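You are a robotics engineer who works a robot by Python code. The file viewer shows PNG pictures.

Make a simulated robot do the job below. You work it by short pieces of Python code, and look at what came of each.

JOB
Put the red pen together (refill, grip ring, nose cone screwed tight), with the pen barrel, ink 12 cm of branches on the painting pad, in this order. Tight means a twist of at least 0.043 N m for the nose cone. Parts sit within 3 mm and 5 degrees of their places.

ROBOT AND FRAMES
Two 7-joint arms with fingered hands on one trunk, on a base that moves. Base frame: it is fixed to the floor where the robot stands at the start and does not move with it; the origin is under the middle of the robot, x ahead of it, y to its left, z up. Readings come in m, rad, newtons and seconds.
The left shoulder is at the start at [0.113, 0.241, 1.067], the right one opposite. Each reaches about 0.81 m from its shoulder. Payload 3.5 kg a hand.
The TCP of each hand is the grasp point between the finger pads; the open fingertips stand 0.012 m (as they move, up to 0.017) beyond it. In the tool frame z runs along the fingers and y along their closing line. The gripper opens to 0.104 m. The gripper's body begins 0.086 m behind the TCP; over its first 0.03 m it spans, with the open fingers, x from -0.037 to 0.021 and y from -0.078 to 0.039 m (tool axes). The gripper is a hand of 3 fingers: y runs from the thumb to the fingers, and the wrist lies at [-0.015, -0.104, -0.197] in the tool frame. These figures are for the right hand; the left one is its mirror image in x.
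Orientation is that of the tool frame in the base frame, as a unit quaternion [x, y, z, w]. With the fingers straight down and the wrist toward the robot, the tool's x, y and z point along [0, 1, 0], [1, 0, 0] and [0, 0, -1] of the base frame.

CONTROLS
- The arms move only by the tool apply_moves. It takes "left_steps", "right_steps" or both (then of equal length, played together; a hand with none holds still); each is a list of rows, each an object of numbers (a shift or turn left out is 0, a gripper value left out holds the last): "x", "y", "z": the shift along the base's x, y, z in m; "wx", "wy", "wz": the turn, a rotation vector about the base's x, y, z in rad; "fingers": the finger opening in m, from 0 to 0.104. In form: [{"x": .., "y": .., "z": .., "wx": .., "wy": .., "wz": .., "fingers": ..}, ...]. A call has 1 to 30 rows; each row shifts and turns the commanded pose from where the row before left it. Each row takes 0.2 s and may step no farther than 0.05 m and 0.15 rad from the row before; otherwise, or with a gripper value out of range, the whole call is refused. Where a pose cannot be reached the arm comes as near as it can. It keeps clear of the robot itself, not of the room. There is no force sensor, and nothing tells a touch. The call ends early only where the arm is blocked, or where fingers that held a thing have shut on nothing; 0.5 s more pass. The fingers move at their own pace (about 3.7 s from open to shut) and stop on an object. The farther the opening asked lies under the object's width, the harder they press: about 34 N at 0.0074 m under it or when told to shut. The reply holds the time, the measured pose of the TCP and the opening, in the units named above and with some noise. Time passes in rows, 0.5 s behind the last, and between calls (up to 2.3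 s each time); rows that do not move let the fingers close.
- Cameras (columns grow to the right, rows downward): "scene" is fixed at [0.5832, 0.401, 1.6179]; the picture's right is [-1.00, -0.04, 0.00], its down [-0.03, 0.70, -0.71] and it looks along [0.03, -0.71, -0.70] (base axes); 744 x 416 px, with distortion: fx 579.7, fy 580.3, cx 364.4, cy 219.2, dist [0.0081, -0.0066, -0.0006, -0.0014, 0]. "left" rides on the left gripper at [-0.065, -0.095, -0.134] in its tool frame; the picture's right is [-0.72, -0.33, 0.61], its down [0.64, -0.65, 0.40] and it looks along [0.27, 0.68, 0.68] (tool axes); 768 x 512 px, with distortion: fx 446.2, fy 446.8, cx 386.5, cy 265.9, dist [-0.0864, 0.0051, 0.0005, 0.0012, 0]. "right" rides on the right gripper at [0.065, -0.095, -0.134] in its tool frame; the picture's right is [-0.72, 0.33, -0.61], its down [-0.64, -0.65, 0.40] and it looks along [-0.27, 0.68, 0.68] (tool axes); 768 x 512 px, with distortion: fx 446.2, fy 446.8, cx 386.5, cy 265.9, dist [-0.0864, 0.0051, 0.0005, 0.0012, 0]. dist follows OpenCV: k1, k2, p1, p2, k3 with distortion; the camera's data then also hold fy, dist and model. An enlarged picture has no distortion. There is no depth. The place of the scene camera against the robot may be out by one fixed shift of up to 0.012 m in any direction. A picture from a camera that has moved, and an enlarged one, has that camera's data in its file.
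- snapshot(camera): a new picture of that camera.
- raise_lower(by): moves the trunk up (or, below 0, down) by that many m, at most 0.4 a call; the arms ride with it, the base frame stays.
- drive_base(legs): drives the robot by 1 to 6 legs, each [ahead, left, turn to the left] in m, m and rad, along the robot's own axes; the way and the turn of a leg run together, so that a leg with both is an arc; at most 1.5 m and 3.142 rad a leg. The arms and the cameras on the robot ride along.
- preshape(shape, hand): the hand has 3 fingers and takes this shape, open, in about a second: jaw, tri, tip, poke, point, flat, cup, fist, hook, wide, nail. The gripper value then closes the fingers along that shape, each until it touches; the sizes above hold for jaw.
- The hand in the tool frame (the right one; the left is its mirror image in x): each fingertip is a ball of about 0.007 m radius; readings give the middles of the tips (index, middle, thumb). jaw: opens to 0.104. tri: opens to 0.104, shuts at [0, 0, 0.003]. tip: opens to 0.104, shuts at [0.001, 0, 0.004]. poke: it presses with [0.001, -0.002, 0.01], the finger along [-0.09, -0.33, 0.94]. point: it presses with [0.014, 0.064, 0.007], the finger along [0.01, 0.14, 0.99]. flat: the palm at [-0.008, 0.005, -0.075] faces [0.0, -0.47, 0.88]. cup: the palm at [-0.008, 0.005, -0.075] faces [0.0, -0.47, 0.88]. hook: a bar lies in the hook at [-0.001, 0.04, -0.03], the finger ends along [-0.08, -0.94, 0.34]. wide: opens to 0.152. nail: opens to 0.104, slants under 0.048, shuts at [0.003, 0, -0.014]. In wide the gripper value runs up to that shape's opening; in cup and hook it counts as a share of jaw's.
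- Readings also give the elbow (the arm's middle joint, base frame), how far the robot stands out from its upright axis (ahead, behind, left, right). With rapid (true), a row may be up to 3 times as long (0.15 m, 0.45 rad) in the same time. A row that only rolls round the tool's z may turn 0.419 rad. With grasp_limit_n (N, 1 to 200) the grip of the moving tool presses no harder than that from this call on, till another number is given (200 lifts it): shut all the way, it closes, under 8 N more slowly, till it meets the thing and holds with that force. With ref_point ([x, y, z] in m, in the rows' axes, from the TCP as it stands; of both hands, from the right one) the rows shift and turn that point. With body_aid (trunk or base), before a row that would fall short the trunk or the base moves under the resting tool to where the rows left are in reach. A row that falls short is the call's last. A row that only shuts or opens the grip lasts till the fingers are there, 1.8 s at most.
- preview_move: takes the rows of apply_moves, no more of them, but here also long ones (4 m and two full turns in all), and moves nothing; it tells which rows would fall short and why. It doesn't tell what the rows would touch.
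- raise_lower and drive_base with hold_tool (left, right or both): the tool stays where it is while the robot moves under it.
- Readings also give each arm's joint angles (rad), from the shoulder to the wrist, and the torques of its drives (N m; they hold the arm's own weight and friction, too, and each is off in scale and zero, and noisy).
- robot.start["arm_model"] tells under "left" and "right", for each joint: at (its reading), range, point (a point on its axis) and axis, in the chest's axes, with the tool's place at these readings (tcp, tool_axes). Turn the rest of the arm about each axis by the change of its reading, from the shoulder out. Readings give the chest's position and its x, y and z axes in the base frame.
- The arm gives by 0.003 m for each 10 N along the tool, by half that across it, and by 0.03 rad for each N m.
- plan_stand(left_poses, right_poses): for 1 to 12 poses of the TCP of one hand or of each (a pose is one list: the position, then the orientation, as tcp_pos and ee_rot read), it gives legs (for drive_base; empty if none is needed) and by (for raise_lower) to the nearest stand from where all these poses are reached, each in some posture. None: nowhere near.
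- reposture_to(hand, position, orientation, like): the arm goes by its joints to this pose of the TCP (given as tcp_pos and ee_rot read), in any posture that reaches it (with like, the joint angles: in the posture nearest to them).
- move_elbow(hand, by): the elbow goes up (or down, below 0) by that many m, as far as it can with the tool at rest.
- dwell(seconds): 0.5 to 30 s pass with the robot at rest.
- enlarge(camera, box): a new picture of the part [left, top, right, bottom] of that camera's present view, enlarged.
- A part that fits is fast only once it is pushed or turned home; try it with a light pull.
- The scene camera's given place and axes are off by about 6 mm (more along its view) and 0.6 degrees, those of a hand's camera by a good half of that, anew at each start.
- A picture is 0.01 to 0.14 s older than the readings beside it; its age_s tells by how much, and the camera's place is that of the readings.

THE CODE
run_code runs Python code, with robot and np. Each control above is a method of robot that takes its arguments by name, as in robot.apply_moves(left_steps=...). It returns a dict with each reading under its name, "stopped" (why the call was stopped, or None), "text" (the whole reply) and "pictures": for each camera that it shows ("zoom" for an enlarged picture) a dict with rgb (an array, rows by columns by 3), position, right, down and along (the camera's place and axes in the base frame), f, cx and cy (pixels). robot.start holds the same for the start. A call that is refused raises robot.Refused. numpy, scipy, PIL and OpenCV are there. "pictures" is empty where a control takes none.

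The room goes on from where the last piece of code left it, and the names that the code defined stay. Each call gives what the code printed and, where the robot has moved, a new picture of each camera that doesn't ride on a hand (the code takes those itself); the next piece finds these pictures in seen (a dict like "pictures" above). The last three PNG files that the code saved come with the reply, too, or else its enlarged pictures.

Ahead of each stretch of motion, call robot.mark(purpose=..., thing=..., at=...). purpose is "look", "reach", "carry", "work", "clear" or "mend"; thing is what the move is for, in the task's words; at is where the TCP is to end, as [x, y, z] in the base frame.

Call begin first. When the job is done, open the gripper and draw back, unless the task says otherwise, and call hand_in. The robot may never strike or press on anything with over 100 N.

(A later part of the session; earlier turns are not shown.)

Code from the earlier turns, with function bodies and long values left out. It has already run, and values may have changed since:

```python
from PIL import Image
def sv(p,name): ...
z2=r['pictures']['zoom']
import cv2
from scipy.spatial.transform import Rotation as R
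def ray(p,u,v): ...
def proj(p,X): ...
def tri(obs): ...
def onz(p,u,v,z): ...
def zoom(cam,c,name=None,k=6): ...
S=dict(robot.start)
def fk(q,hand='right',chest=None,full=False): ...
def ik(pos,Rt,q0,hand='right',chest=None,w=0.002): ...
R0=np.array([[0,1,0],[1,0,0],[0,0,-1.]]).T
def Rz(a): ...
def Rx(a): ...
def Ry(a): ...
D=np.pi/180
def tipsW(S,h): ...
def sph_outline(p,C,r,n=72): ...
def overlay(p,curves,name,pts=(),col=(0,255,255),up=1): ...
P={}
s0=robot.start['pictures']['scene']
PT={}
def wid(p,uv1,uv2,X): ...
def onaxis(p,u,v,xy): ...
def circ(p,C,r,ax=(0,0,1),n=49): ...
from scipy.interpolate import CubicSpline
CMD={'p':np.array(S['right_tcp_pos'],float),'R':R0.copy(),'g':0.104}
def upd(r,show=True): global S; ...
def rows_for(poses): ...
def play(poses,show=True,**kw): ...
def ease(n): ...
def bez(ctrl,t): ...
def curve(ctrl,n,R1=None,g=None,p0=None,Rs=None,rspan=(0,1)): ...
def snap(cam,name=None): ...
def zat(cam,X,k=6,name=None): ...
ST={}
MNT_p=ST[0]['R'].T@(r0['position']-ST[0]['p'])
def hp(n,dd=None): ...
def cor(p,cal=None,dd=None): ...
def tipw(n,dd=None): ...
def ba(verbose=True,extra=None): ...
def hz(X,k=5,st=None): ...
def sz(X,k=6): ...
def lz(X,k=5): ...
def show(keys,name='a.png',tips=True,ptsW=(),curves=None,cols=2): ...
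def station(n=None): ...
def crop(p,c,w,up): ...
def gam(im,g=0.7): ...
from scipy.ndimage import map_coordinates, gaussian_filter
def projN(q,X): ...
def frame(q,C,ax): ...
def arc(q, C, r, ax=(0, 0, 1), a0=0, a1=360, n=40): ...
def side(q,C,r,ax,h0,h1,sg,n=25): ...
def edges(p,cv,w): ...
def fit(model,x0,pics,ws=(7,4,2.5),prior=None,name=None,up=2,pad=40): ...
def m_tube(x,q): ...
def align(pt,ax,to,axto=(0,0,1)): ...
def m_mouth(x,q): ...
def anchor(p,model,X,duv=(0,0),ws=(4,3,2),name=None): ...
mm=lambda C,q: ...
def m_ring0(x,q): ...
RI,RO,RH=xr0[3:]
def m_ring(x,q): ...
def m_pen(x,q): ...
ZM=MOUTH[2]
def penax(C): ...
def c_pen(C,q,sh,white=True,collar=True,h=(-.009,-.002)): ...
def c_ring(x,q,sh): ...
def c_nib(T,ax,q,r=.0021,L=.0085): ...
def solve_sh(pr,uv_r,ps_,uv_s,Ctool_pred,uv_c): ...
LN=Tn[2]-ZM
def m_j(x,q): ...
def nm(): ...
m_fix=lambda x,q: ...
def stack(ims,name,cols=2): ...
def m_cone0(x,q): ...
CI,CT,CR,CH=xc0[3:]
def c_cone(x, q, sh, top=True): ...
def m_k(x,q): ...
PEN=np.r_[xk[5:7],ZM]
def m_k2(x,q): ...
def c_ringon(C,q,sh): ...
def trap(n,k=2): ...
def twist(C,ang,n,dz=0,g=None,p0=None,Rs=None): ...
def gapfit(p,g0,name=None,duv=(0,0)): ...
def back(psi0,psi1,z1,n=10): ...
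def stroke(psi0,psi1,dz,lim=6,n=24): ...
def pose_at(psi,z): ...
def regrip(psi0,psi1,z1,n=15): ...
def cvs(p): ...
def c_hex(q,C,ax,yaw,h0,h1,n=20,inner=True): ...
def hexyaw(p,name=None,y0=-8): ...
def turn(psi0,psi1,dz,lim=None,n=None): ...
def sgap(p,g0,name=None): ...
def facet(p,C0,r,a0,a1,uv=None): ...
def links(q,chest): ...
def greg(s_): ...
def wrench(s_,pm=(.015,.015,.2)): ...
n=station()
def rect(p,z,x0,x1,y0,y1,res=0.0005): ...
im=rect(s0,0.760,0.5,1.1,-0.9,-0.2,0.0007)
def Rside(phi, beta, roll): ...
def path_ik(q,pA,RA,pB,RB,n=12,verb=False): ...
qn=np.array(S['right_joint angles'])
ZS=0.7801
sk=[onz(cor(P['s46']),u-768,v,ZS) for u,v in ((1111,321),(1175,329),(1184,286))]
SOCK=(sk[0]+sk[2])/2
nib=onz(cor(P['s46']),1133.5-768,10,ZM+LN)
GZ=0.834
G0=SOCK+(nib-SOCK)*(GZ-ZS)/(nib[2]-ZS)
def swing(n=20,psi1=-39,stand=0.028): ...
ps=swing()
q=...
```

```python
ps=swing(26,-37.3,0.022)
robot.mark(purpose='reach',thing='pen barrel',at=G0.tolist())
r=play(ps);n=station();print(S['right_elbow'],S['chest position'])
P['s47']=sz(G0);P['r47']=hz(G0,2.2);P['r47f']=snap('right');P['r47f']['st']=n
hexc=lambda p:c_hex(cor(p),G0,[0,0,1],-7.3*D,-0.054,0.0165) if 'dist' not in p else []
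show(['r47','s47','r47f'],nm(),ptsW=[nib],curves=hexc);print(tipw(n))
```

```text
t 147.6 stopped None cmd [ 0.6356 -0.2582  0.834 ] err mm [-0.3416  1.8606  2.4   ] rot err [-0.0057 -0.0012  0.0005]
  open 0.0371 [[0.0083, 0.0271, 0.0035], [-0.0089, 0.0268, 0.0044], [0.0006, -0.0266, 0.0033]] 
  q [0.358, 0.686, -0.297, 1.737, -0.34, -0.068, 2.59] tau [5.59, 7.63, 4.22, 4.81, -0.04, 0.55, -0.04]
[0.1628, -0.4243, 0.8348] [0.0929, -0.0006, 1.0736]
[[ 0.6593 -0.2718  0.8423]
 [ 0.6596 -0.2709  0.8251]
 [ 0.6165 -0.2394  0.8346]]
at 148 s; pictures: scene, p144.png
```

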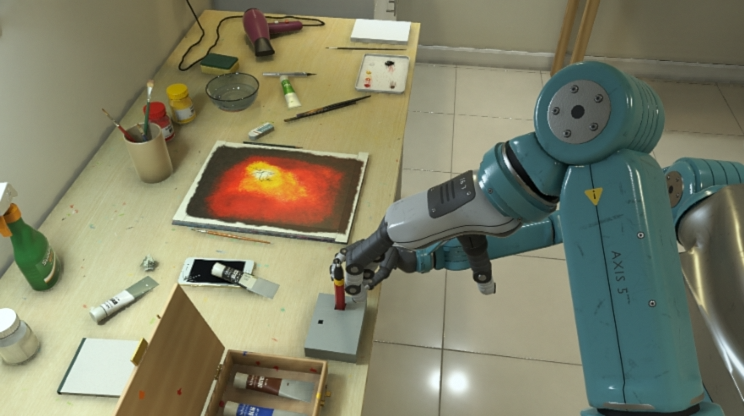

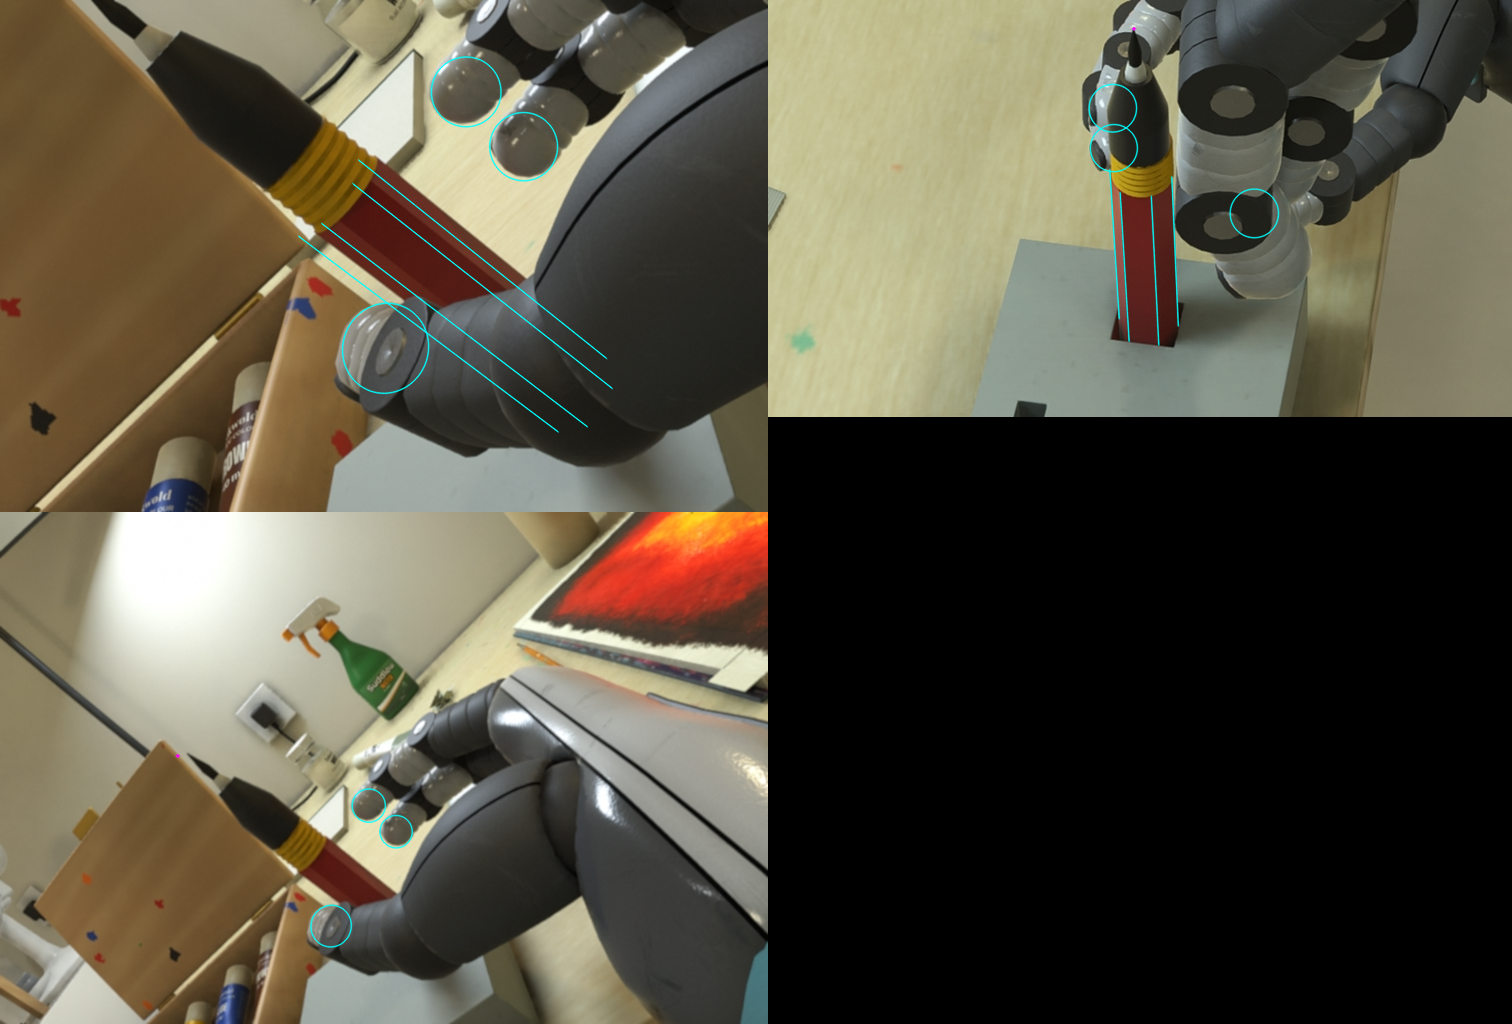

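```python
q=cor(P['r47f']);o,d=ray(q,187,241);v=nib-o;sh0=v-d*(v@d);print(sh0)
def c_side(q,Tn,ax,yaw,hexr=(-0.012,0.0)):
    ax=np.array(ax,float)/np.linalg.norm(ax);M=Tn-ax*LN
    return c_hex(q,M-ax*0.024,ax,yaw,hexr[0],hexr[1],12)+[arc(q,M-ax*.022,RO,ax,-70,70,20),arc(q,M-ax*.009,RO,ax,-70,70,20)]+[side(q,M,CR,ax,-.007,.002,s_,10) for s_ in (1,-1)]+[side(q,M,.0019,ax,.0272,.0305,s_,6) for s_ in (1,-1)]
xs=fit(lambda x,q:c_side(q,nib-x[:3],[0,x[3],1],x[4]),np.r_[sh0,0,-7.3*D],[P['r47']],ws=(8,5,3),name=nm(),up=3,prior=np.array([.0005,1,1,.02,.05]))
print('pen in tool',CMD['R'].T@(G0-CMD['p']-xs[:3]+[0,-xs[3]*0.078,0]),xs[4]/D)
```

```text
[-0.0012  0.0027  0.002 ]
fit [ 0.001   0.0034  0.0015 -0.0027 -0.1478] n 125 med res 0.21
pen in tool [-0.0015  0.0012  0.0188] -8.467014300531783
at 148 s; pictures: p145.png
```

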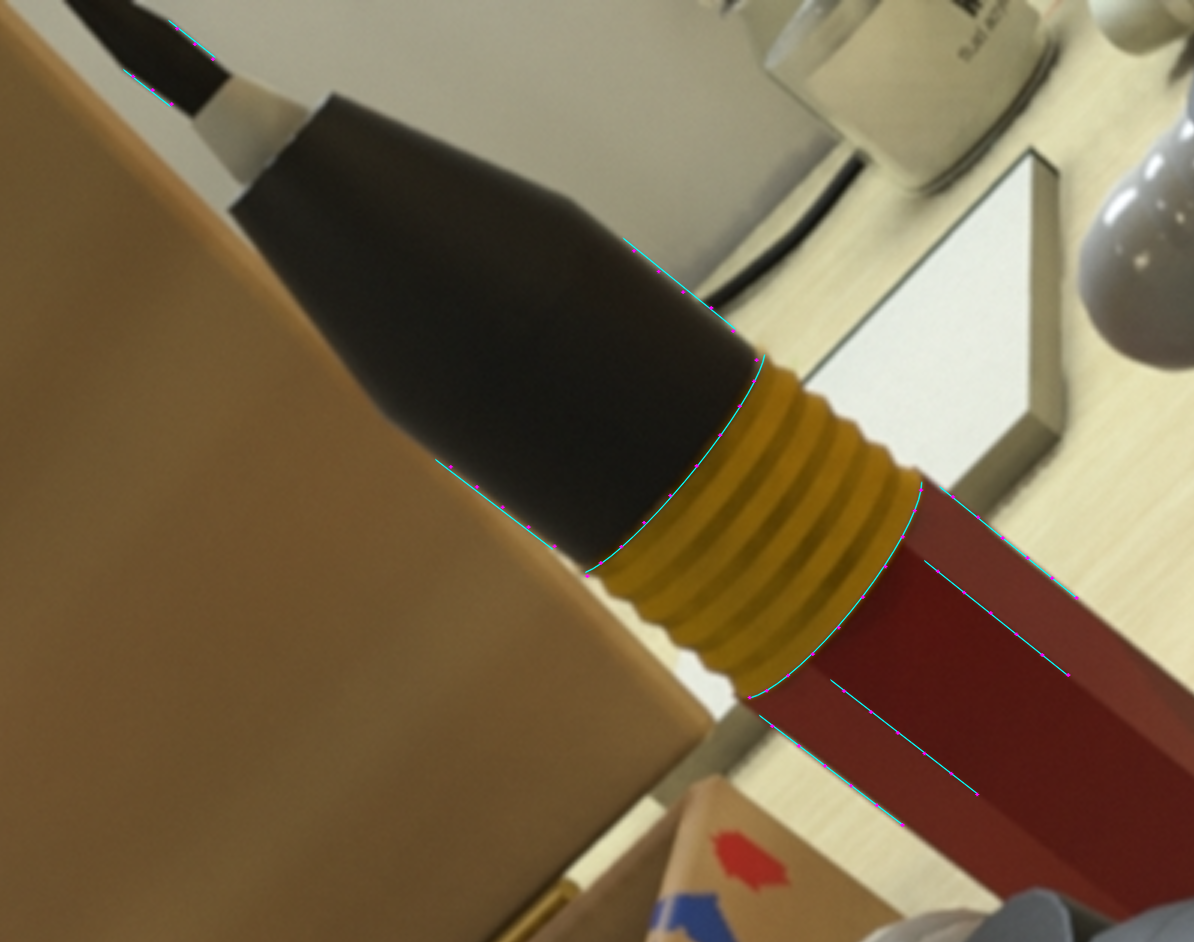

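```python
pt=CMD['R'].T@(G0-CMD['p']-np.array([0.0002,0.0031,0.0017]));print(pt)
gp=CMD['p']+CMD['R']@(pt-np.array([-0.0005,-0.0002,0.0028]))
r=play(curve([gp],5,g=0.022),grasp_limit_n=9)
r=play([(CMD['p'],CMD['R'],0.0)]);n=station()
GRASP=(CMD['p'].copy(),CMD['R'].copy(),list(S['right_joint angles']))
ST[n]['d'][:3]=[0.0002,0.0031,0.0017]
P['s48']=sz(G0);P['r48']=hz(G0+[0,0,.025],1.8)
show(['r48','s48'],nm(),ptsW=[nib],curves=hexc);print(tipw(n),wrench(S)[0])
```

```text
[-0.0017  0.0017  0.0194]
t 149.0 stopped None cmd [ 0.6472 -0.2461  0.8328] err mm [-0.9357  0.4087  2.6   ] rot err [-0.0038 -0.0019  0.0024]
  open 0.0203 [[0.0094, 0.018, 0.0038], [-0.0085, 0.0177, 0.0039], [0.0, -0.0183, 0.0025]] 
  q [0.408, 0.656, -0.335, 1.703, -0.34, -0.084, 2.574] tau [5.5, 8.51, 4.22, 4.8, -0.01, 0.55, 0.03]
t 150.5 stopped None cmd [ 0.6472 -0.2461  0.8328] err mm [-1.0357  0.9087  2.4   ] rot err [-0.0057 -0.0012  0.0005]
  open 0.0122 [[0.0086, 0.0118, 0.004], [-0.009, 0.012, 0.0043], [0.0006, -0.0138, 0.0029]] 
  q [0.408, 0.654, -0.335, 1.703, -0.342, -0.084, 2.573] tau [5.98, 6.76, 3.69, 5.02, -0.06, 0.51, -0.02]
[[ 0.6592 -0.247   0.8431]
 [ 0.6596 -0.2469  0.8255]
 [ 0.6382 -0.2323  0.8351]] [-2.719   0.6803 -0.0558 -0.0577 -0.0243 -0.4428]
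at 150 s; pictures: scene, p146.png
```

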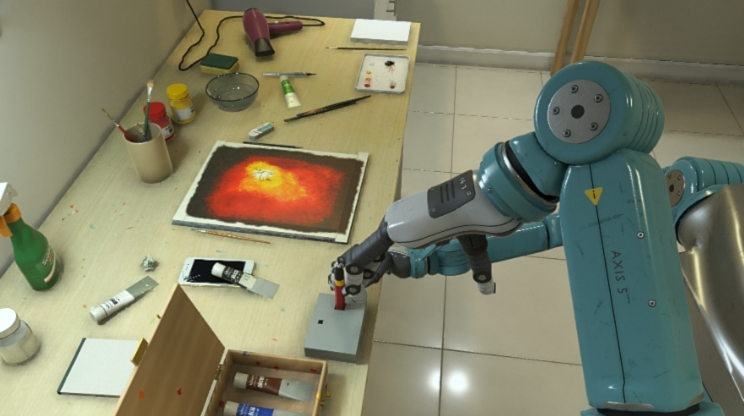

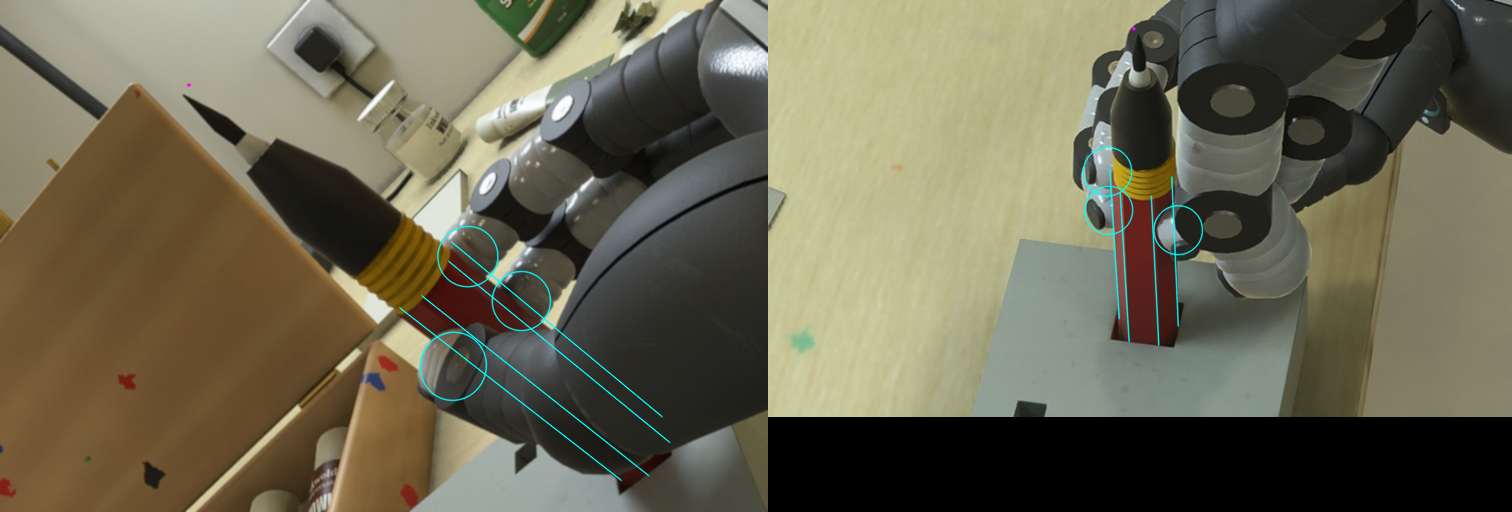

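```python
robot.mark(purpose='carry',thing='pen barrel',at=[0.72,-0.53,0.84])
r=play(curve([CMD['p']+[0.0003,-0.0003,0.034]],7));n=station();ST[n]['d'][:3]=[0.0,0.0031,0.0017]
LIFT=(CMD['p'].copy(),CMD['R'].copy(),list(S['right_joint angles']))
P['s49']=sz(G0+[0,0,.02]);P['r49']=hz(G0+[0,0,.059],1.8);P['r49t']=hz(SOCK+[0,0,.005],4)
show(['r49','s49','r49t'],nm(),tips=False,ptsW=[nib+[0,0,.034]]+sk)
```

```text
t 152.1 stopped None cmd [ 0.6475 -0.2464  0.8668] err mm [-0.3357  1.4087  1.7   ] rot err [-0.0038 -0.0019  0.0024]
  open 0.012 [[0.0086, 0.0118, 0.004], [-0.009, 0.012, 0.0043], [0.0006, -0.0138, 0.0029]] 
  q [0.45, 0.744, -0.375, 1.796, -0.265, -0.182, 2.587] tau [6.41, 8.83, 4.5, 4.86, -0.06, 0.49, 0.06]
at 152 s; pictures: scene, p147.png
```

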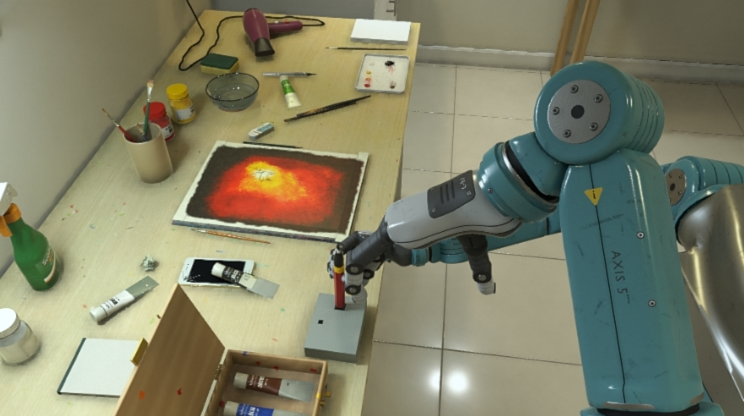

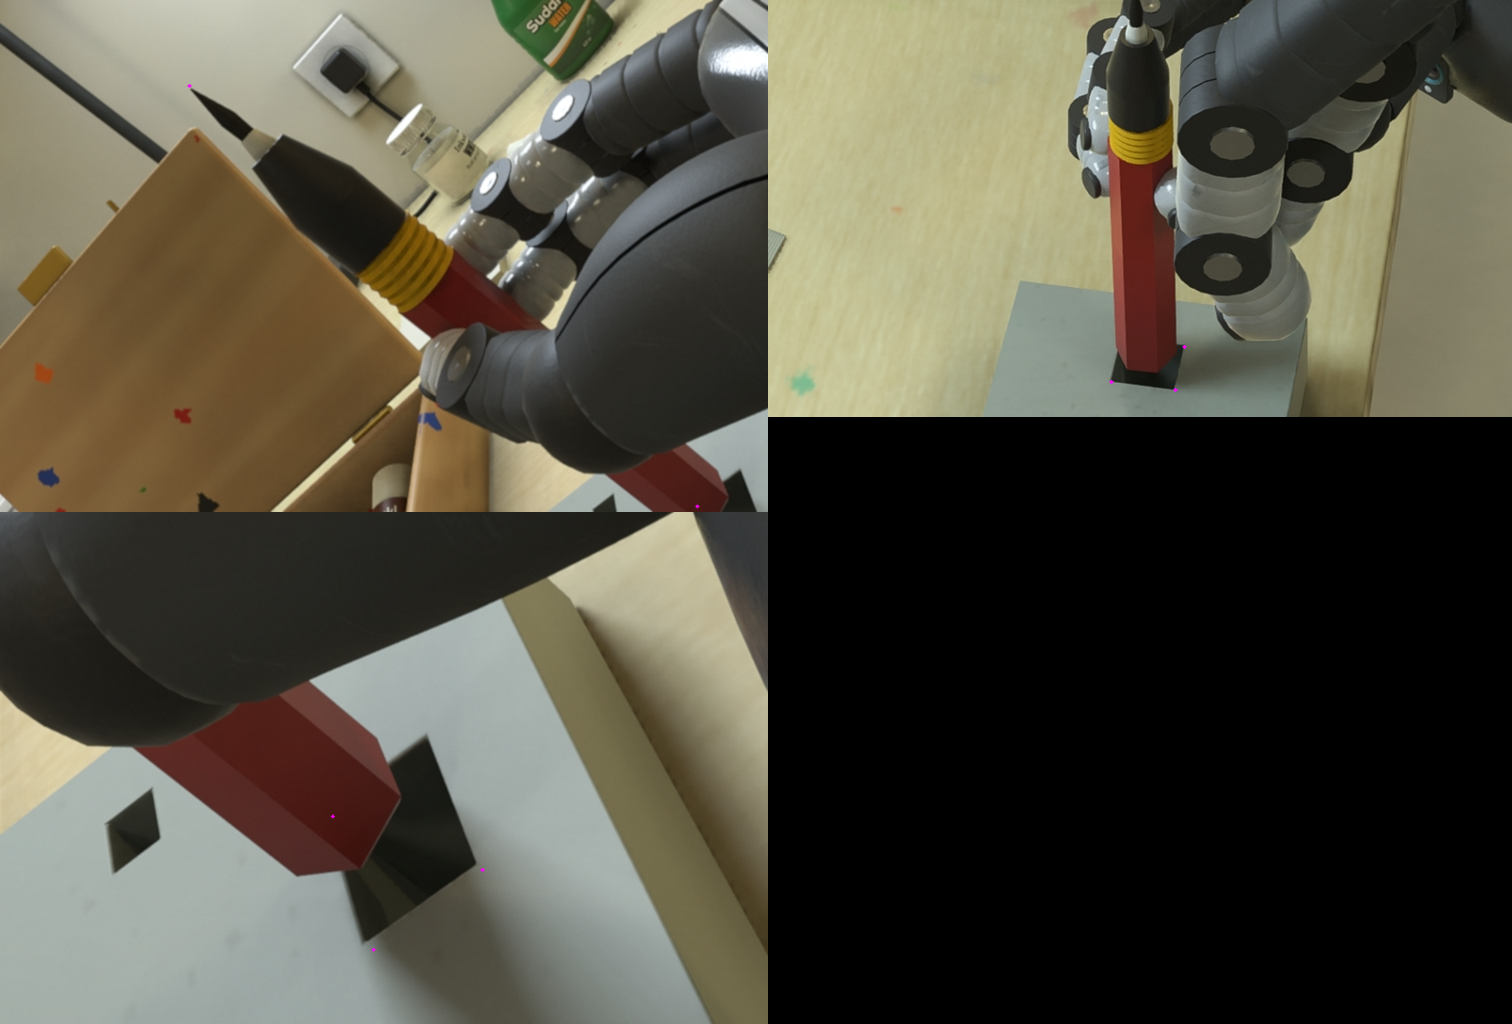

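```python
ST[P['r47f']['st']]['d'][:3]=[0.0,0.0031,0.0017]
print('pad corner',tri([(cor(z2),55,292),(cor(P['r47f']),514,629-512)]))
TIP=np.array([0.078,0.0,0.003]);ZP=0.761
stem=np.array([(0.698,-0.486),(0.716,-0.494),(0.732,-0.508),(0.750,-0.516),(0.762,-0.527)])
Rd=Rside(-38,20,180);hov=np.r_[stem[0],ZP+0.018]-Rd@TIP
def flip(pA,RA,pB,RB,n=28,up=(0.05,0.06)):
    w=R.from_matrix(RB@RA.T).as_rotvec();ps=[]
    for t,s in zip(ease(n),np.r_[0,trap(n-2,3),1]):
        ps.append((bez([pA,pA+[0,0,up[0]],pB+[0,0,up[1]],pB],t),R.from_rotvec(w*s).as_matrix()@RA,None))
    return ps,w
ps,w=flip(CMD['p'],CMD['R'],hov,Rd);print(w,np.linalg.norm(w)/D)
q=np.array(S['right_joint angles'])
for pp,RR,_ in ps:
    q,e=ik(pp,RR,q);Pp=fk(q,full=True)[2];print(q.round(2),round(e,4),pp.round(3),'tip',(pp+RR@TIP).round(3),'tail',(pp-RR@TIP).round(3),'cam',(pp+RR@MNT_p).round(3),'wr',Pp[5].round(3))
q2,e=ik(np.r_[stem[-1],ZP]-Rd@TIP,Rd,q);print(q2,e)
print(robot.preview_move(right_steps=rows_for(ps+[(np.r_[stem[0],ZP]-Rd@TIP,Rd,None),(np.r_[stem[-1],ZP]-Rd@TIP,Rd,None)]))['text'])
```

```text
pad corner (array([ 1.0225, -0.4773,  0.758 ]), [0.0010241784280663362, 0.001024178428066412])
[-2.8483 -0.3674  0.3559] 165.80760994852056
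[ 0.45  0.74 -0.38  1.79 -0.27 -0.17  2.59] 0.0 [ 0.648 -0.246  0.867] tip [ 0.649 -0.244  0.945] tail [ 0.646 -0.249  0.789] cam [ 0.49  -0.296  0.932] wr [ 0.445 -0.34   0.852]
[ 0.46  0.76 -0.39  1.79 -0.27 -0.18  2.58] 0.0 [ 0.648 -0.247  0.869] tip [ 0.649 -0.242  0.947] tail [ 0.646 -0.251  0.791] cam [ 0.49  -0.295  0.934] wr [ 0.445 -0.341  0.856]
[ 0.49  0.8  -0.42  1.8  -0.27 -0.2   2.56] 0.0 [ 0.648 -0.247  0.871] tip [ 0.649 -0.237  0.948] tail [ 0.647 -0.257  0.793] cam [ 0.49  -0.292  0.938] wr [ 0.446 -0.344  0.862]
[ 0.52  0.85 -0.47  1.81 -0.27 -0.21  2.53] 0.0 [ 0.648 -0.248  0.874] tip [ 0.648 -0.231  0.95 ] tail [ 0.648 -0.265  0.798] cam [ 0.49  -0.289  0.943] wr [ 0.448 -0.348  0.872]
[ 0.59  0.92 -0.54  1.83 -0.27 -0.24  2.48] 0.0 [ 0.649 -0.251  0.877] tip [ 0.647 -0.225  0.951] tail [ 0.65  -0.277  0.804] cam [ 0.49  -0.285  0.949] wr [ 0.45  -0.353  0.885]
[ 0.66  1.   -0.63  1.84 -0.25 -0.25  2.42] 0.0 [ 0.65  -0.255  0.881] tip [ 0.646 -0.22   0.951] tail [ 0.653 -0.29   0.812] cam [ 0.49  -0.283  0.954] wr [ 0.453 -0.359  0.898]
[ 0.75  1.06 -0.72  1.84 -0.22 -0.26  2.35] 0.0 [ 0.652 -0.261  0.885] tip [ 0.646 -0.218  0.95 ] tail [ 0.657 -0.304  0.82 ] cam [ 0.491 -0.283  0.959] wr [ 0.456 -0.366  0.912]
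[ 0.86  1.12 -0.83  1.84 -0.18 -0.27  2.27] 0.0 [ 0.654 -0.27   0.889] tip [ 0.647 -0.219  0.948] tail [ 0.661 -0.321  0.83 ] cam [ 0.493 -0.285  0.962] wr [ 0.459 -0.374  0.926]
[ 0.98  1.17 -0.94  1.83 -0.13 -0.26  2.16] 0.0 [ 0.657 -0.282  0.893] tip [ 0.649 -0.224  0.945] tail [ 0.666 -0.339  0.841] cam [ 0.495 -0.29   0.965] wr [ 0.463 -0.383  0.939]
[ 1.11  1.21 -1.07  1.81 -0.07 -0.24  2.05] 0.0 [ 0.661 -0.296  0.896] tip [ 0.651 -0.233  0.941] tail [ 0.671 -0.359  0.852] cam [ 0.498 -0.298  0.966] wr [ 0.468 -0.394  0.952]
[ 1.26  1.24 -1.22  1.78  0.   -0.21  1.91] 0.0 [ 0.666 -0.313  0.899] tip [ 0.654 -0.245  0.935] tail [ 0.678 -0.381  0.863] cam [ 0.501 -0.309  0.966] wr [ 0.473 -0.406  0.963]
[ 1.42  1.26 -1.38  1.74  0.07 -0.18  1.78] 0.0 [ 0.671 -0.332  0.901] tip [ 0.657 -0.26   0.928] tail [ 0.684 -0.404  0.873] cam [ 0.505 -0.322  0.965] wr [ 0.478 -0.42   0.973]
[ 1.59  1.27 -1.55  1.69  0.12 -0.14  1.65] 0.0 [ 0.676 -0.352  0.902] tip [ 0.661 -0.278  0.919] tail [ 0.691 -0.427  0.884] cam [ 0.51  -0.338  0.961] wr [ 0.484 -0.434  0.982]
[ 1.74  1.27 -1.72  1.64  0.14 -0.1   1.55] 0.0 [ 0.682 -0.374  0.901] tip [ 0.666 -0.298  0.91 ] tail [ 0.699 -0.449  0.893] cam [ 0.514 -0.355  0.956] wr [ 0.49  -0.448  0.988]
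[ 1.86  1.26 -1.86  1.59  0.13 -0.07  1.48] 0.0 [ 0.688 -0.395  0.9  ] tip [ 0.67  -0.319  0.899] tail [ 0.706 -0.471  0.901] cam [ 0.519 -0.372  0.95 ] wr [ 0.495 -0.461  0.992]
[ 1.94  1.24 -1.95  1.53  0.09 -0.04  1.42] 0.0 [ 0.694 -0.415  0.898] tip [ 0.675 -0.34   0.887] tail [ 0.712 -0.49   0.909] cam [ 0.523 -0.389  0.942] wr [ 0.5   -0.473  0.995]
[ 1.97  1.23 -2.    1.48  0.04 -0.02  1.37] 0.0 [ 0.699 -0.434  0.895] tip [ 0.679 -0.362  0.874] tail [ 0.718 -0.507  0.915] cam [ 0.527 -0.406  0.933] wr [ 0.505 -0.482  0.995]
[ 1.98  1.22 -2.02  1.44 -0.02 -0.01  1.31] 0.0 [ 0.703 -0.451  0.891] tip [ 0.683 -0.382  0.861] tail [ 0.724 -0.52   0.92 ] cam [ 0.531 -0.421  0.922] wr [ 0.508 -0.49   0.993]
[ 1.96  1.21 -2.01  1.41 -0.08 -0.01  1.25] 0.0 [ 0.707 -0.465  0.886] tip [ 0.686 -0.401  0.848] tail [ 0.728 -0.53   0.924] cam [ 0.534 -0.435  0.911] wr [ 0.511 -0.494  0.99 ]
[ 1.93  1.2  -1.99  1.39 -0.14 -0.03  1.19] 0.0 [ 0.71  -0.477  0.881] tip [ 0.689 -0.418  0.835] tail [ 0.731 -0.536  0.927] cam [ 0.536 -0.446  0.9  ] wr [ 0.513 -0.496  0.985]
[ 1.9   1.19 -1.97  1.38 -0.22 -0.05  1.13] 0.0 [ 0.713 -0.486  0.876] tip [ 0.692 -0.433  0.823] tail [ 0.734 -0.539  0.93 ] cam [ 0.538 -0.456  0.888] wr [ 0.514 -0.495  0.978]
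[ 1.86  1.19 -1.95  1.38 -0.29 -0.09  1.07] 0.0 [ 0.715 -0.492  0.871] tip [ 0.694 -0.447  0.811] tail [ 0.735 -0.538  0.931] cam [ 0.539 -0.464  0.876] wr [ 0.514 -0.492  0.97 ]
[ 1.84  1.18 -1.95  1.39 -0.36 -0.13  1.02] 0.0 [ 0.716 -0.496  0.866] tip [ 0.695 -0.459  0.801] tail [ 0.736 -0.534  0.932] cam [ 0.54  -0.47   0.865] wr [ 0.514 -0.487  0.962]
[ 1.82  1.17 -1.96  1.4  -0.43 -0.19  0.96] 0.0 [ 0.716 -0.499  0.862] tip [ 0.696 -0.47   0.792] tail [ 0.736 -0.527  0.932] cam [ 0.54  -0.476  0.855] wr [ 0.513 -0.481  0.953]
[ 1.81  1.16 -1.97  1.41 -0.48 -0.23  0.92] 0.0 [ 0.717 -0.5    0.858] tip [ 0.697 -0.478  0.786] tail [ 0.736 -0.522  0.931] cam [ 0.54  -0.48   0.847] wr [ 0.512 -0.477  0.945]
[ 1.8   1.16 -1.98  1.41 -0.51 -0.26  0.9 ] 0.0 [ 0.717 -0.501  0.856] tip [ 0.698 -0.484  0.782] tail [ 0.736 -0.518  0.929] cam [ 0.54  -0.483  0.842] wr [ 0.511 -0.474  0.939]
[ 1.8   1.15 -1.98  1.41 -0.53 -0.27  0.88] 0.0 [ 0.717 -0.501  0.854] tip [ 0.698 -0.486  0.78 ] tail [ 0.736 -0.515  0.928] cam [ 0.54  -0.484  0.839] wr [ 0.511 -0.472  0.936]
[ 1.79  1.15 -1.98  1.41 -0.53 -0.27  0.89] 0.0 [ 0.717 -0.501  0.853] tip [ 0.698 -0.486  0.779] tail [ 0.736 -0.515  0.928] cam [ 0.54  -0.484  0.839] wr [ 0.511 -0.472  0.935]
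[ 1.8554  0.78   -2.4689  0.7955 -1.5102 -0.3562  2.3481] 0.0002644008987732611
every row is in reach
right fingertips at the last pose, as now bent (base frame): [[0.788, -0.531, 0.827], [0.793, -0.535, 0.844], [0.774, -0.553, 0.836]]
at 152 s; pictures: scene
```

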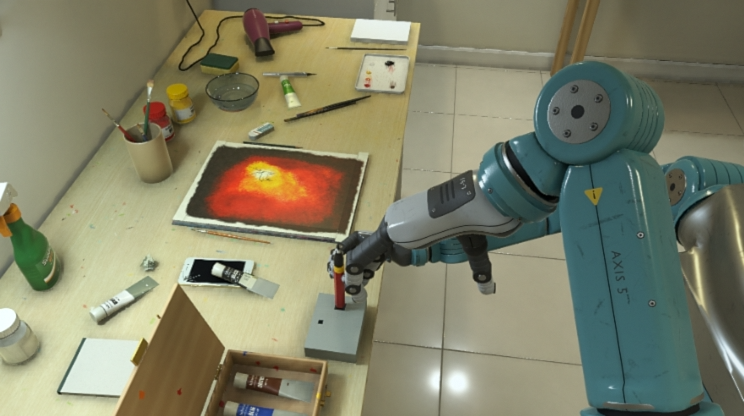

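```python
Rd=Rside(-45,20,180);hov=np.r_[stem[0],ZP+0.018]-Rd@TIP
ps,w=flip(CMD['p'],CMD['R'],hov,Rd,up=(0.08,0.06))
pv=robot.preview_move(right_steps=rows_for(ps))['text'];assert 'every row is in reach' in pv,pv
robot.mark(purpose='carry',thing='pen barrel',at=hov.tolist())
r=play(ps);n=station();print(S['right_elbow'])
X=np.r_[stem[0],ZP+0.01]
P['s50']=sz(X+[0.02,0,0.02]);P['r50']=hz(X+[0,0,.02],1.8);P['r50f']=snap('right');P['r50f']['st']=n
show(['r50','s50','r50f'],nm(),tips=False,ptsW=[CMD['p']+Rd@TIP,np.r_[stem[0],ZP],np.r_[stem[-1],ZP]])
```

```text
t 158.0 stopped None cmd [ 0.7149 -0.5029  0.8533] err mm [-0.6705  2.6705  1.4779] rot err [-0.007   0.0042  0.0034]
  open 0.0126 [[0.0077, 0.012, 0.0035], [-0.0082, 0.0112, 0.0031], [-0.0003, -0.0144, 0.0027]] 
  q [1.653, 1.154, -1.759, 1.47, -0.152, -0.421, 0.461] tau [8.3, 2.21, 6.03, 0.09, -0.21, -0.31, 0.09]
[0.2545, -0.5053, 1.0361]
at 158 s; pictures: scene, p148.png
```

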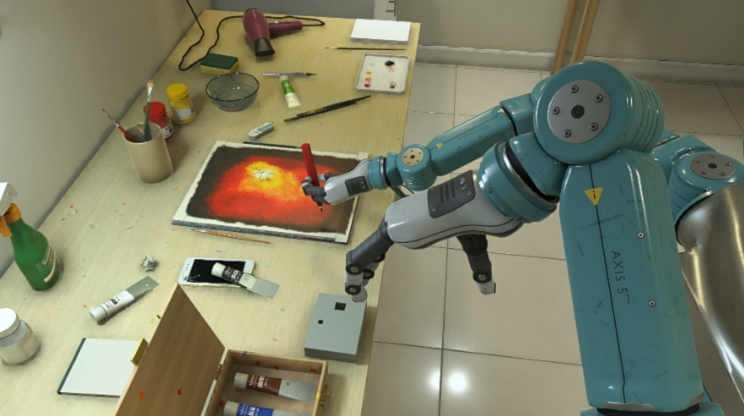

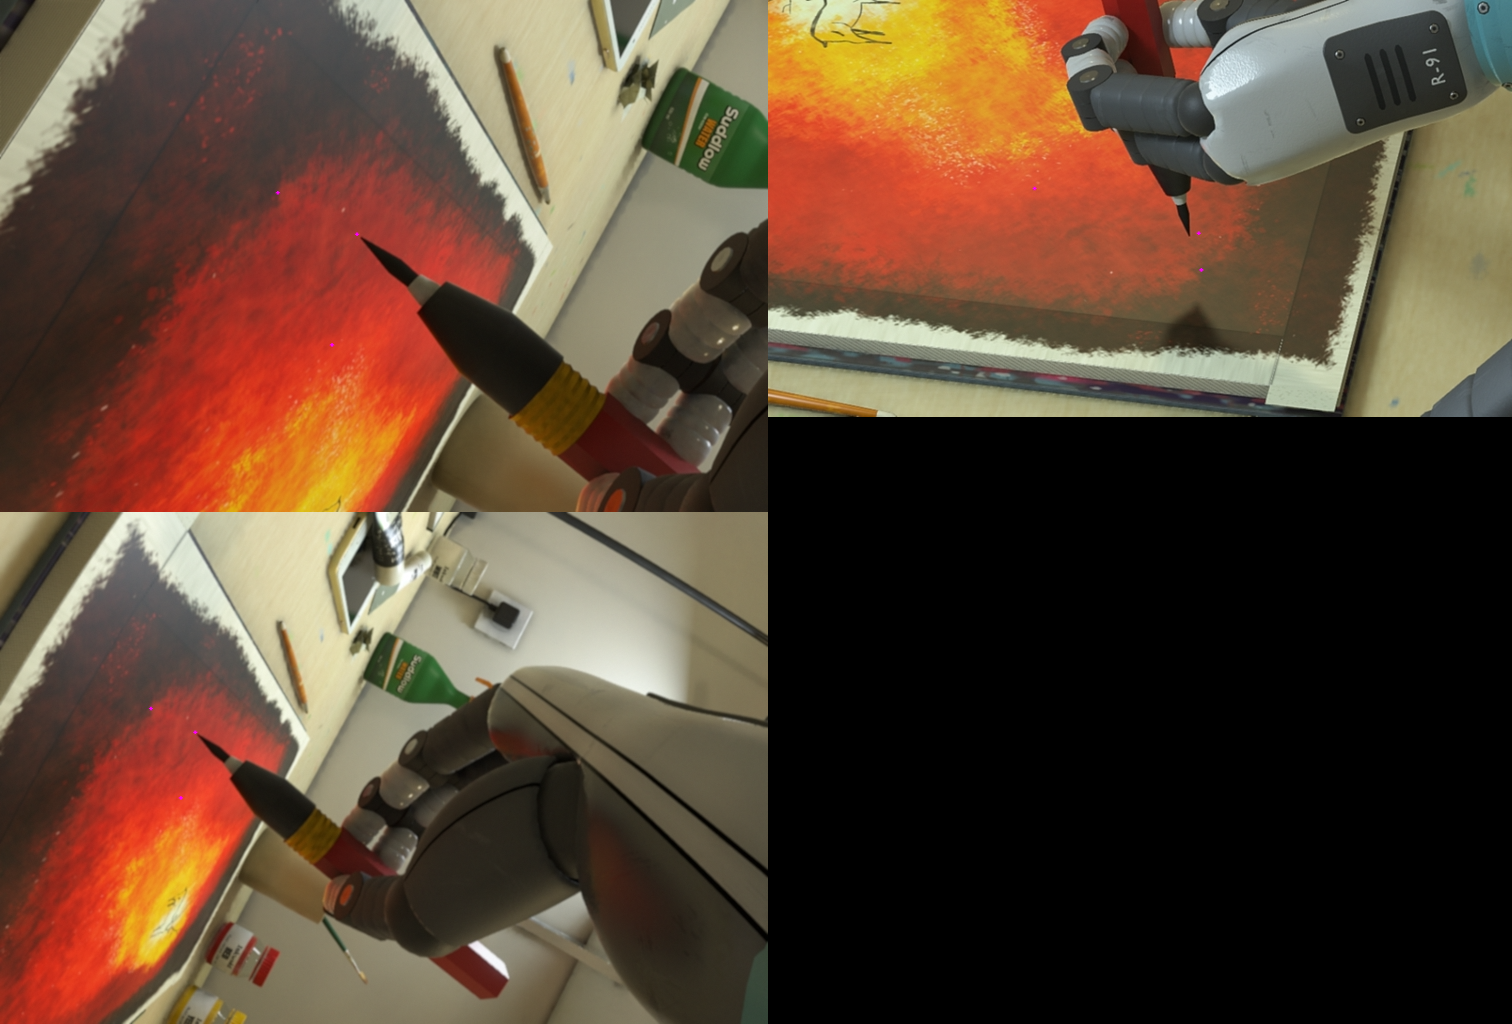

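```python
P['r50b']=hz(np.r_[0.715,-0.495,ZP+0.008],3.5)
def match(pa,pb,z,box):
    A=rect(pa,z,*box,0.00025).astype(np.float32)[...,0];B=rect(pb,z,*box,0.00025).astype(np.float32)[...,0]
    f=lambda I:gaussian_filter(I,1.5)-gaussian_filter(I,10)
    A,B=f(A),f(B);m=50
    res=cv2.matchTemplate(B,A[m:-m,m:-m],cv2.TM_CCOEFF_NORMED);i=np.unravel_index(res.argmax(),res.shape)
    return -(np.array(i)-m)*0.00025,res.max()
tipX=tri([(cor(P['r50']),360.5,236),(cor(P['s50']),1189.5-768,237)]);spk=tri([(cor(P['r50']),343,211),(cor(P['s50']),1111-768,272)])
print(tipX,spk,tipX[0][2]-spk[0][2])
for c in ((0.70,-0.49),(0.685,-0.52),(0.725,-0.48),(0.705,-0.55)):
    d,sc=match(P['s50'],P['r50'],spk[0][2],(c[0]-.025,c[0]+.025,c[1]-.025,c[1]+.025))
    Xs=np.r_[c,spk[0][2]];Xr=Xs+np.r_[d,0]
    print(c,d,round(float(sc),2),tri([(cor(P['s50']),*proj(cor(P['s50']),Xs)),(cor(P['r50']),*proj(cor(P['r50']),Xr))]))
stack([P['r50b']['rgb'],crop(P['s50'],(390,250),(180,128),4)],nm())
```

```text
(array([ 0.7013, -0.486 ,  0.7779]), [0.0008381328005546195, 0.000838132800554546]) (array([ 0.7304, -0.4865,  0.7595]), [0.0009052064031917691, 0.0009052064031915959]) 0.018372898079993982
(0.7, -0.49) [ 0.0013 -0.0015] 0.98 (array([ 0.7003, -0.4909,  0.7595]), [0.0006947635656507153, 0.0006947635656507295])
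(0.685, -0.52) [ 0.0008 -0.0013] 0.74 (array([ 0.6851, -0.5207,  0.7595]), [0.000518341026094288, 0.000518341026094267])
(0.725, -0.48) [ 0.0015 -0.0015] 0.98 (array([ 0.7253, -0.4809,  0.7595]), [0.0007264151310201783, 0.000726415131019878])
(0.705, -0.55) [0.0077 0.0097] 0.28 (array([ 0.7036, -0.538 ,  0.7663]), [0.002996527712962465, 0.0029965277129622827])
crop origin 300 186 up 4
at 158 s; pictures: p149.png
```

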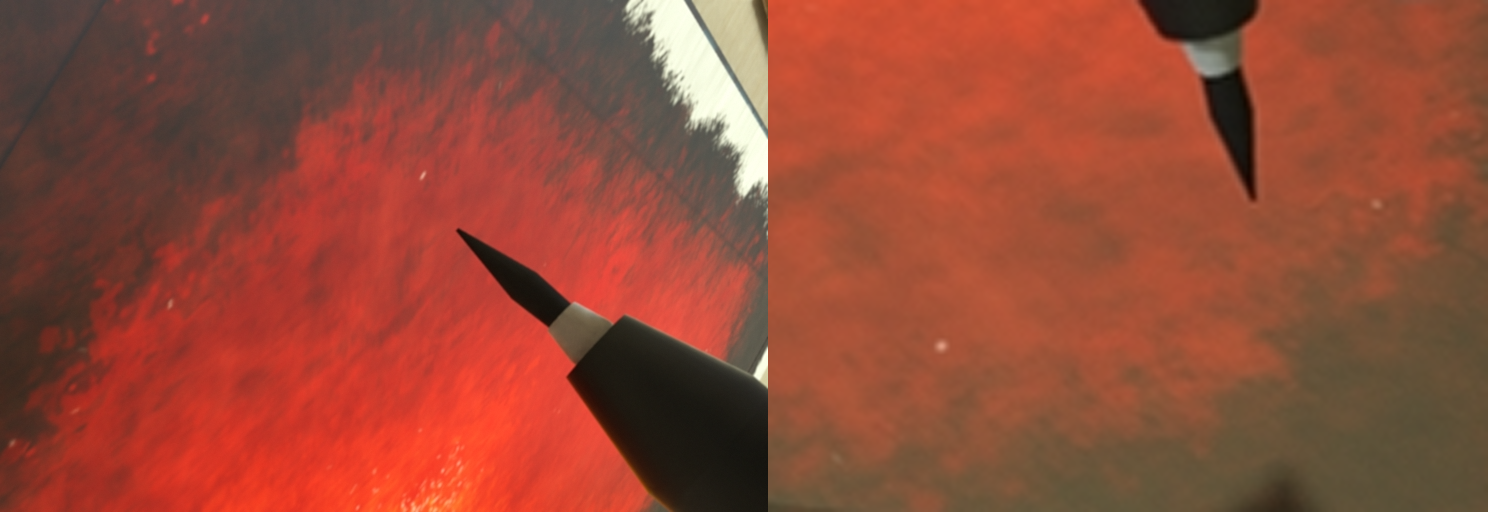

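```python
BEFORE=P['s50']
stem=np.array([(0.694,-0.492),(0.712,-0.499),(0.728,-0.513),(0.746,-0.521),(0.758,-0.532)])
tt=np.r_[0,np.cumsum(np.linalg.norm(np.diff(stem,axis=0),axis=1))];SP=CubicSpline(tt,stem,bc_type='natural');print(tt)
ZT=0.7606
def at(xy,h): return (np.r_[xy,ZT+h]-Rd@TIP,Rd,None)
def tippic():
    p=zoom('right',(196,222),None,4);p['st']=max(ST);return p
P['t0']=tippic()
ps=curve([at(stem[0],0.006)[0],at(stem[0],0.0005)[0]],5)+[at(SP(s),-0.0013) for s in (0.0,0.002,0.006,0.010,0.014,0.018,0.020)]
robot.mark(purpose='work',thing='branches on the painting pad',at=at(stem[-1],0)[0].tolist())
r=play(ps);n=station()
P['t1']=tippic();P['s51']=sz(X+[0.02,0,0.02])
stack([P['t0']['rgb'],P['t1']['rgb'],crop(P['s51'],(370,230),(250,160),3)],nm())
```

```text
[0.     0.0193 0.0406 0.0603 0.0766]
t 160.7 stopped None cmd [ 0.7294 -0.5163  0.8336] err mm [-1.7224  1.0629  2.5779] rot err [-0.0053  0.0053  0.0014]
  open 0.0127 [[0.0086, 0.0122, 0.0037], [-0.0073, 0.0118, 0.0034], [0.0, -0.0133, 0.0025]] 
  q [1.595, 1.091, -1.738, 1.318, -0.283, -0.346, 0.595] tau [9.25, 2.67, 5.47, 0.06, -0.05, -0.27, 0.05]
crop origin 245 150 up 3
at 161 s; pictures: scene, p150.png
```

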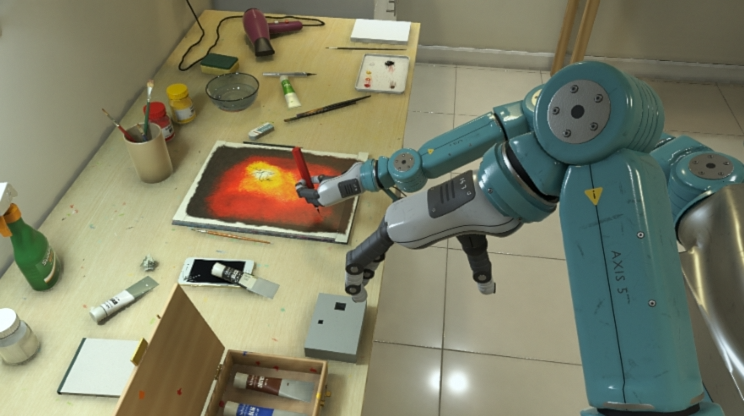

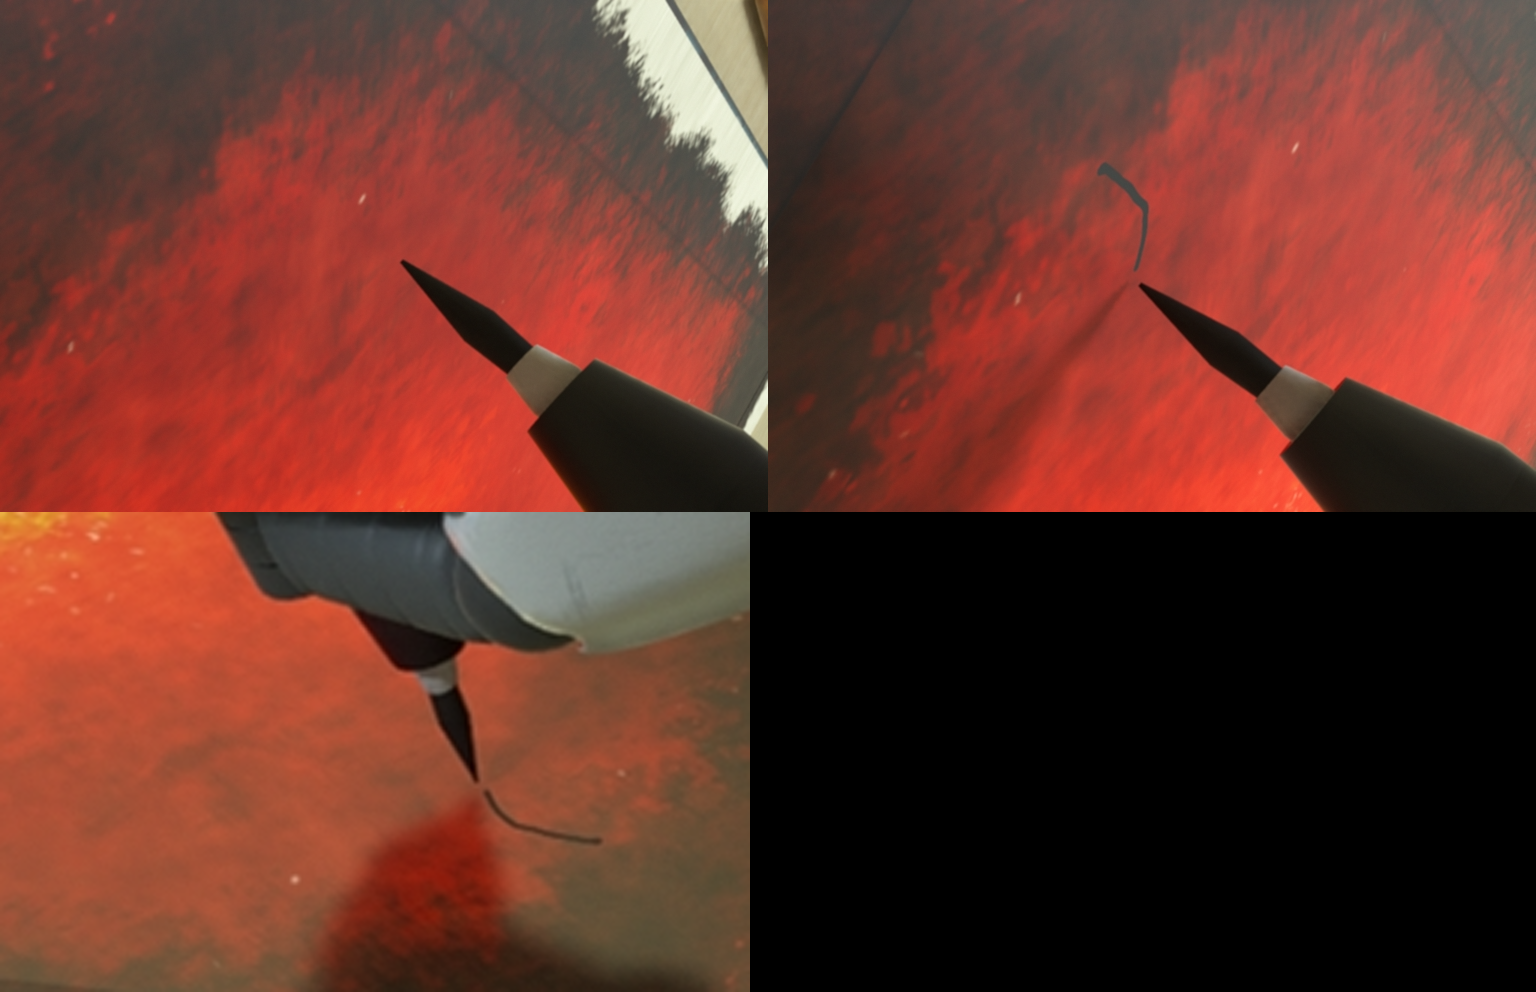

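```python
ss=0.020+(tt[-1]-0.020)*trap(13,1)
r=play([at(SP(s),-0.0014-0.0003*(s-.02)/.056) for s in ss]);n=station()
P['t2']=tippic();P['s52']=sz(X+[0.02,0,0.02])
stack([P['t2']['rgb'],crop(P['s52'],(350,210),(250,170),3)],nm())
```

```text
t 163.6 stopped None cmd [ 0.7749 -0.5489  0.8332] err mm [-0.7705  0.5705  0.2809] rot err [-0.0029  0.0056  0.0057]
  open 0.0107 [[0.0086, 0.0122, 0.0037], [-0.0089, 0.0119, 0.0046], [0.0004, -0.014, 0.003]] 
  q [1.518, 0.915, -1.58, 0.901, -0.391, -0.096, 0.641] tau [9.64, 3.88, 4.65, 0.02, -0.03, -0.35, 0.05]
crop origin 225 125 up 3
at 164 s; pictures: scene, p151.png
```

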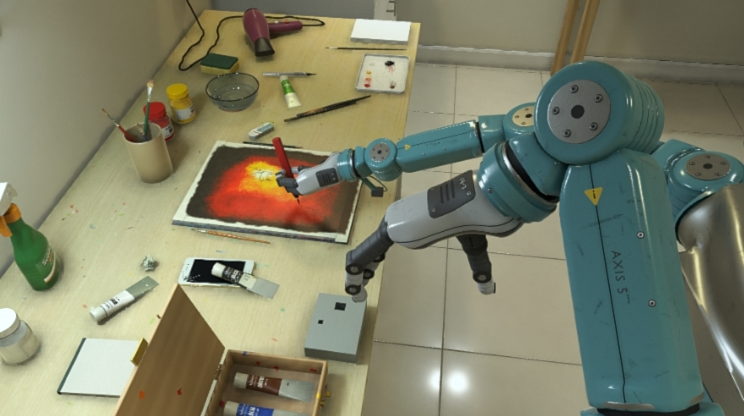

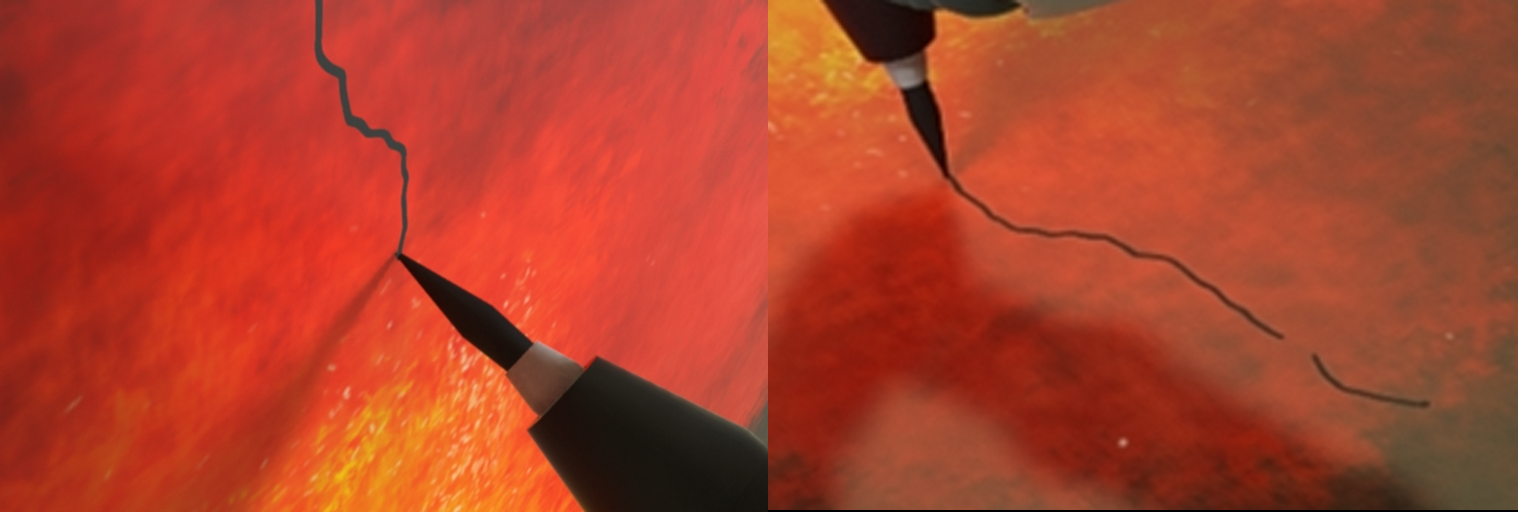

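```python
BOX=(0.675,0.785,-0.565,-0.465);RESO=0.000125
def top(p): return rect(p,0.7595,*BOX,RESO)
def topxy(u,v): return np.array([BOX[1]-v*RESO,BOX[3]-u*RESO])
def topuv(xy): return ((BOX[3]-xy[1])/RESO,(BOX[1]-xy[0])/RESO)
im=top(P['s52']).copy()
for s in np.arange(0,tt[-1],0.005): cv2.circle(im,tuple(int(v) for v in topuv(SP(s))),2,(0,255,255),-1)
cv2.circle(im,tuple(int(v) for v in topuv(stem[-1])),3,(0,255,255),-1)
Image.fromarray(im).save(nm())
```

```text
at 164 s; pictures: p152.png
```

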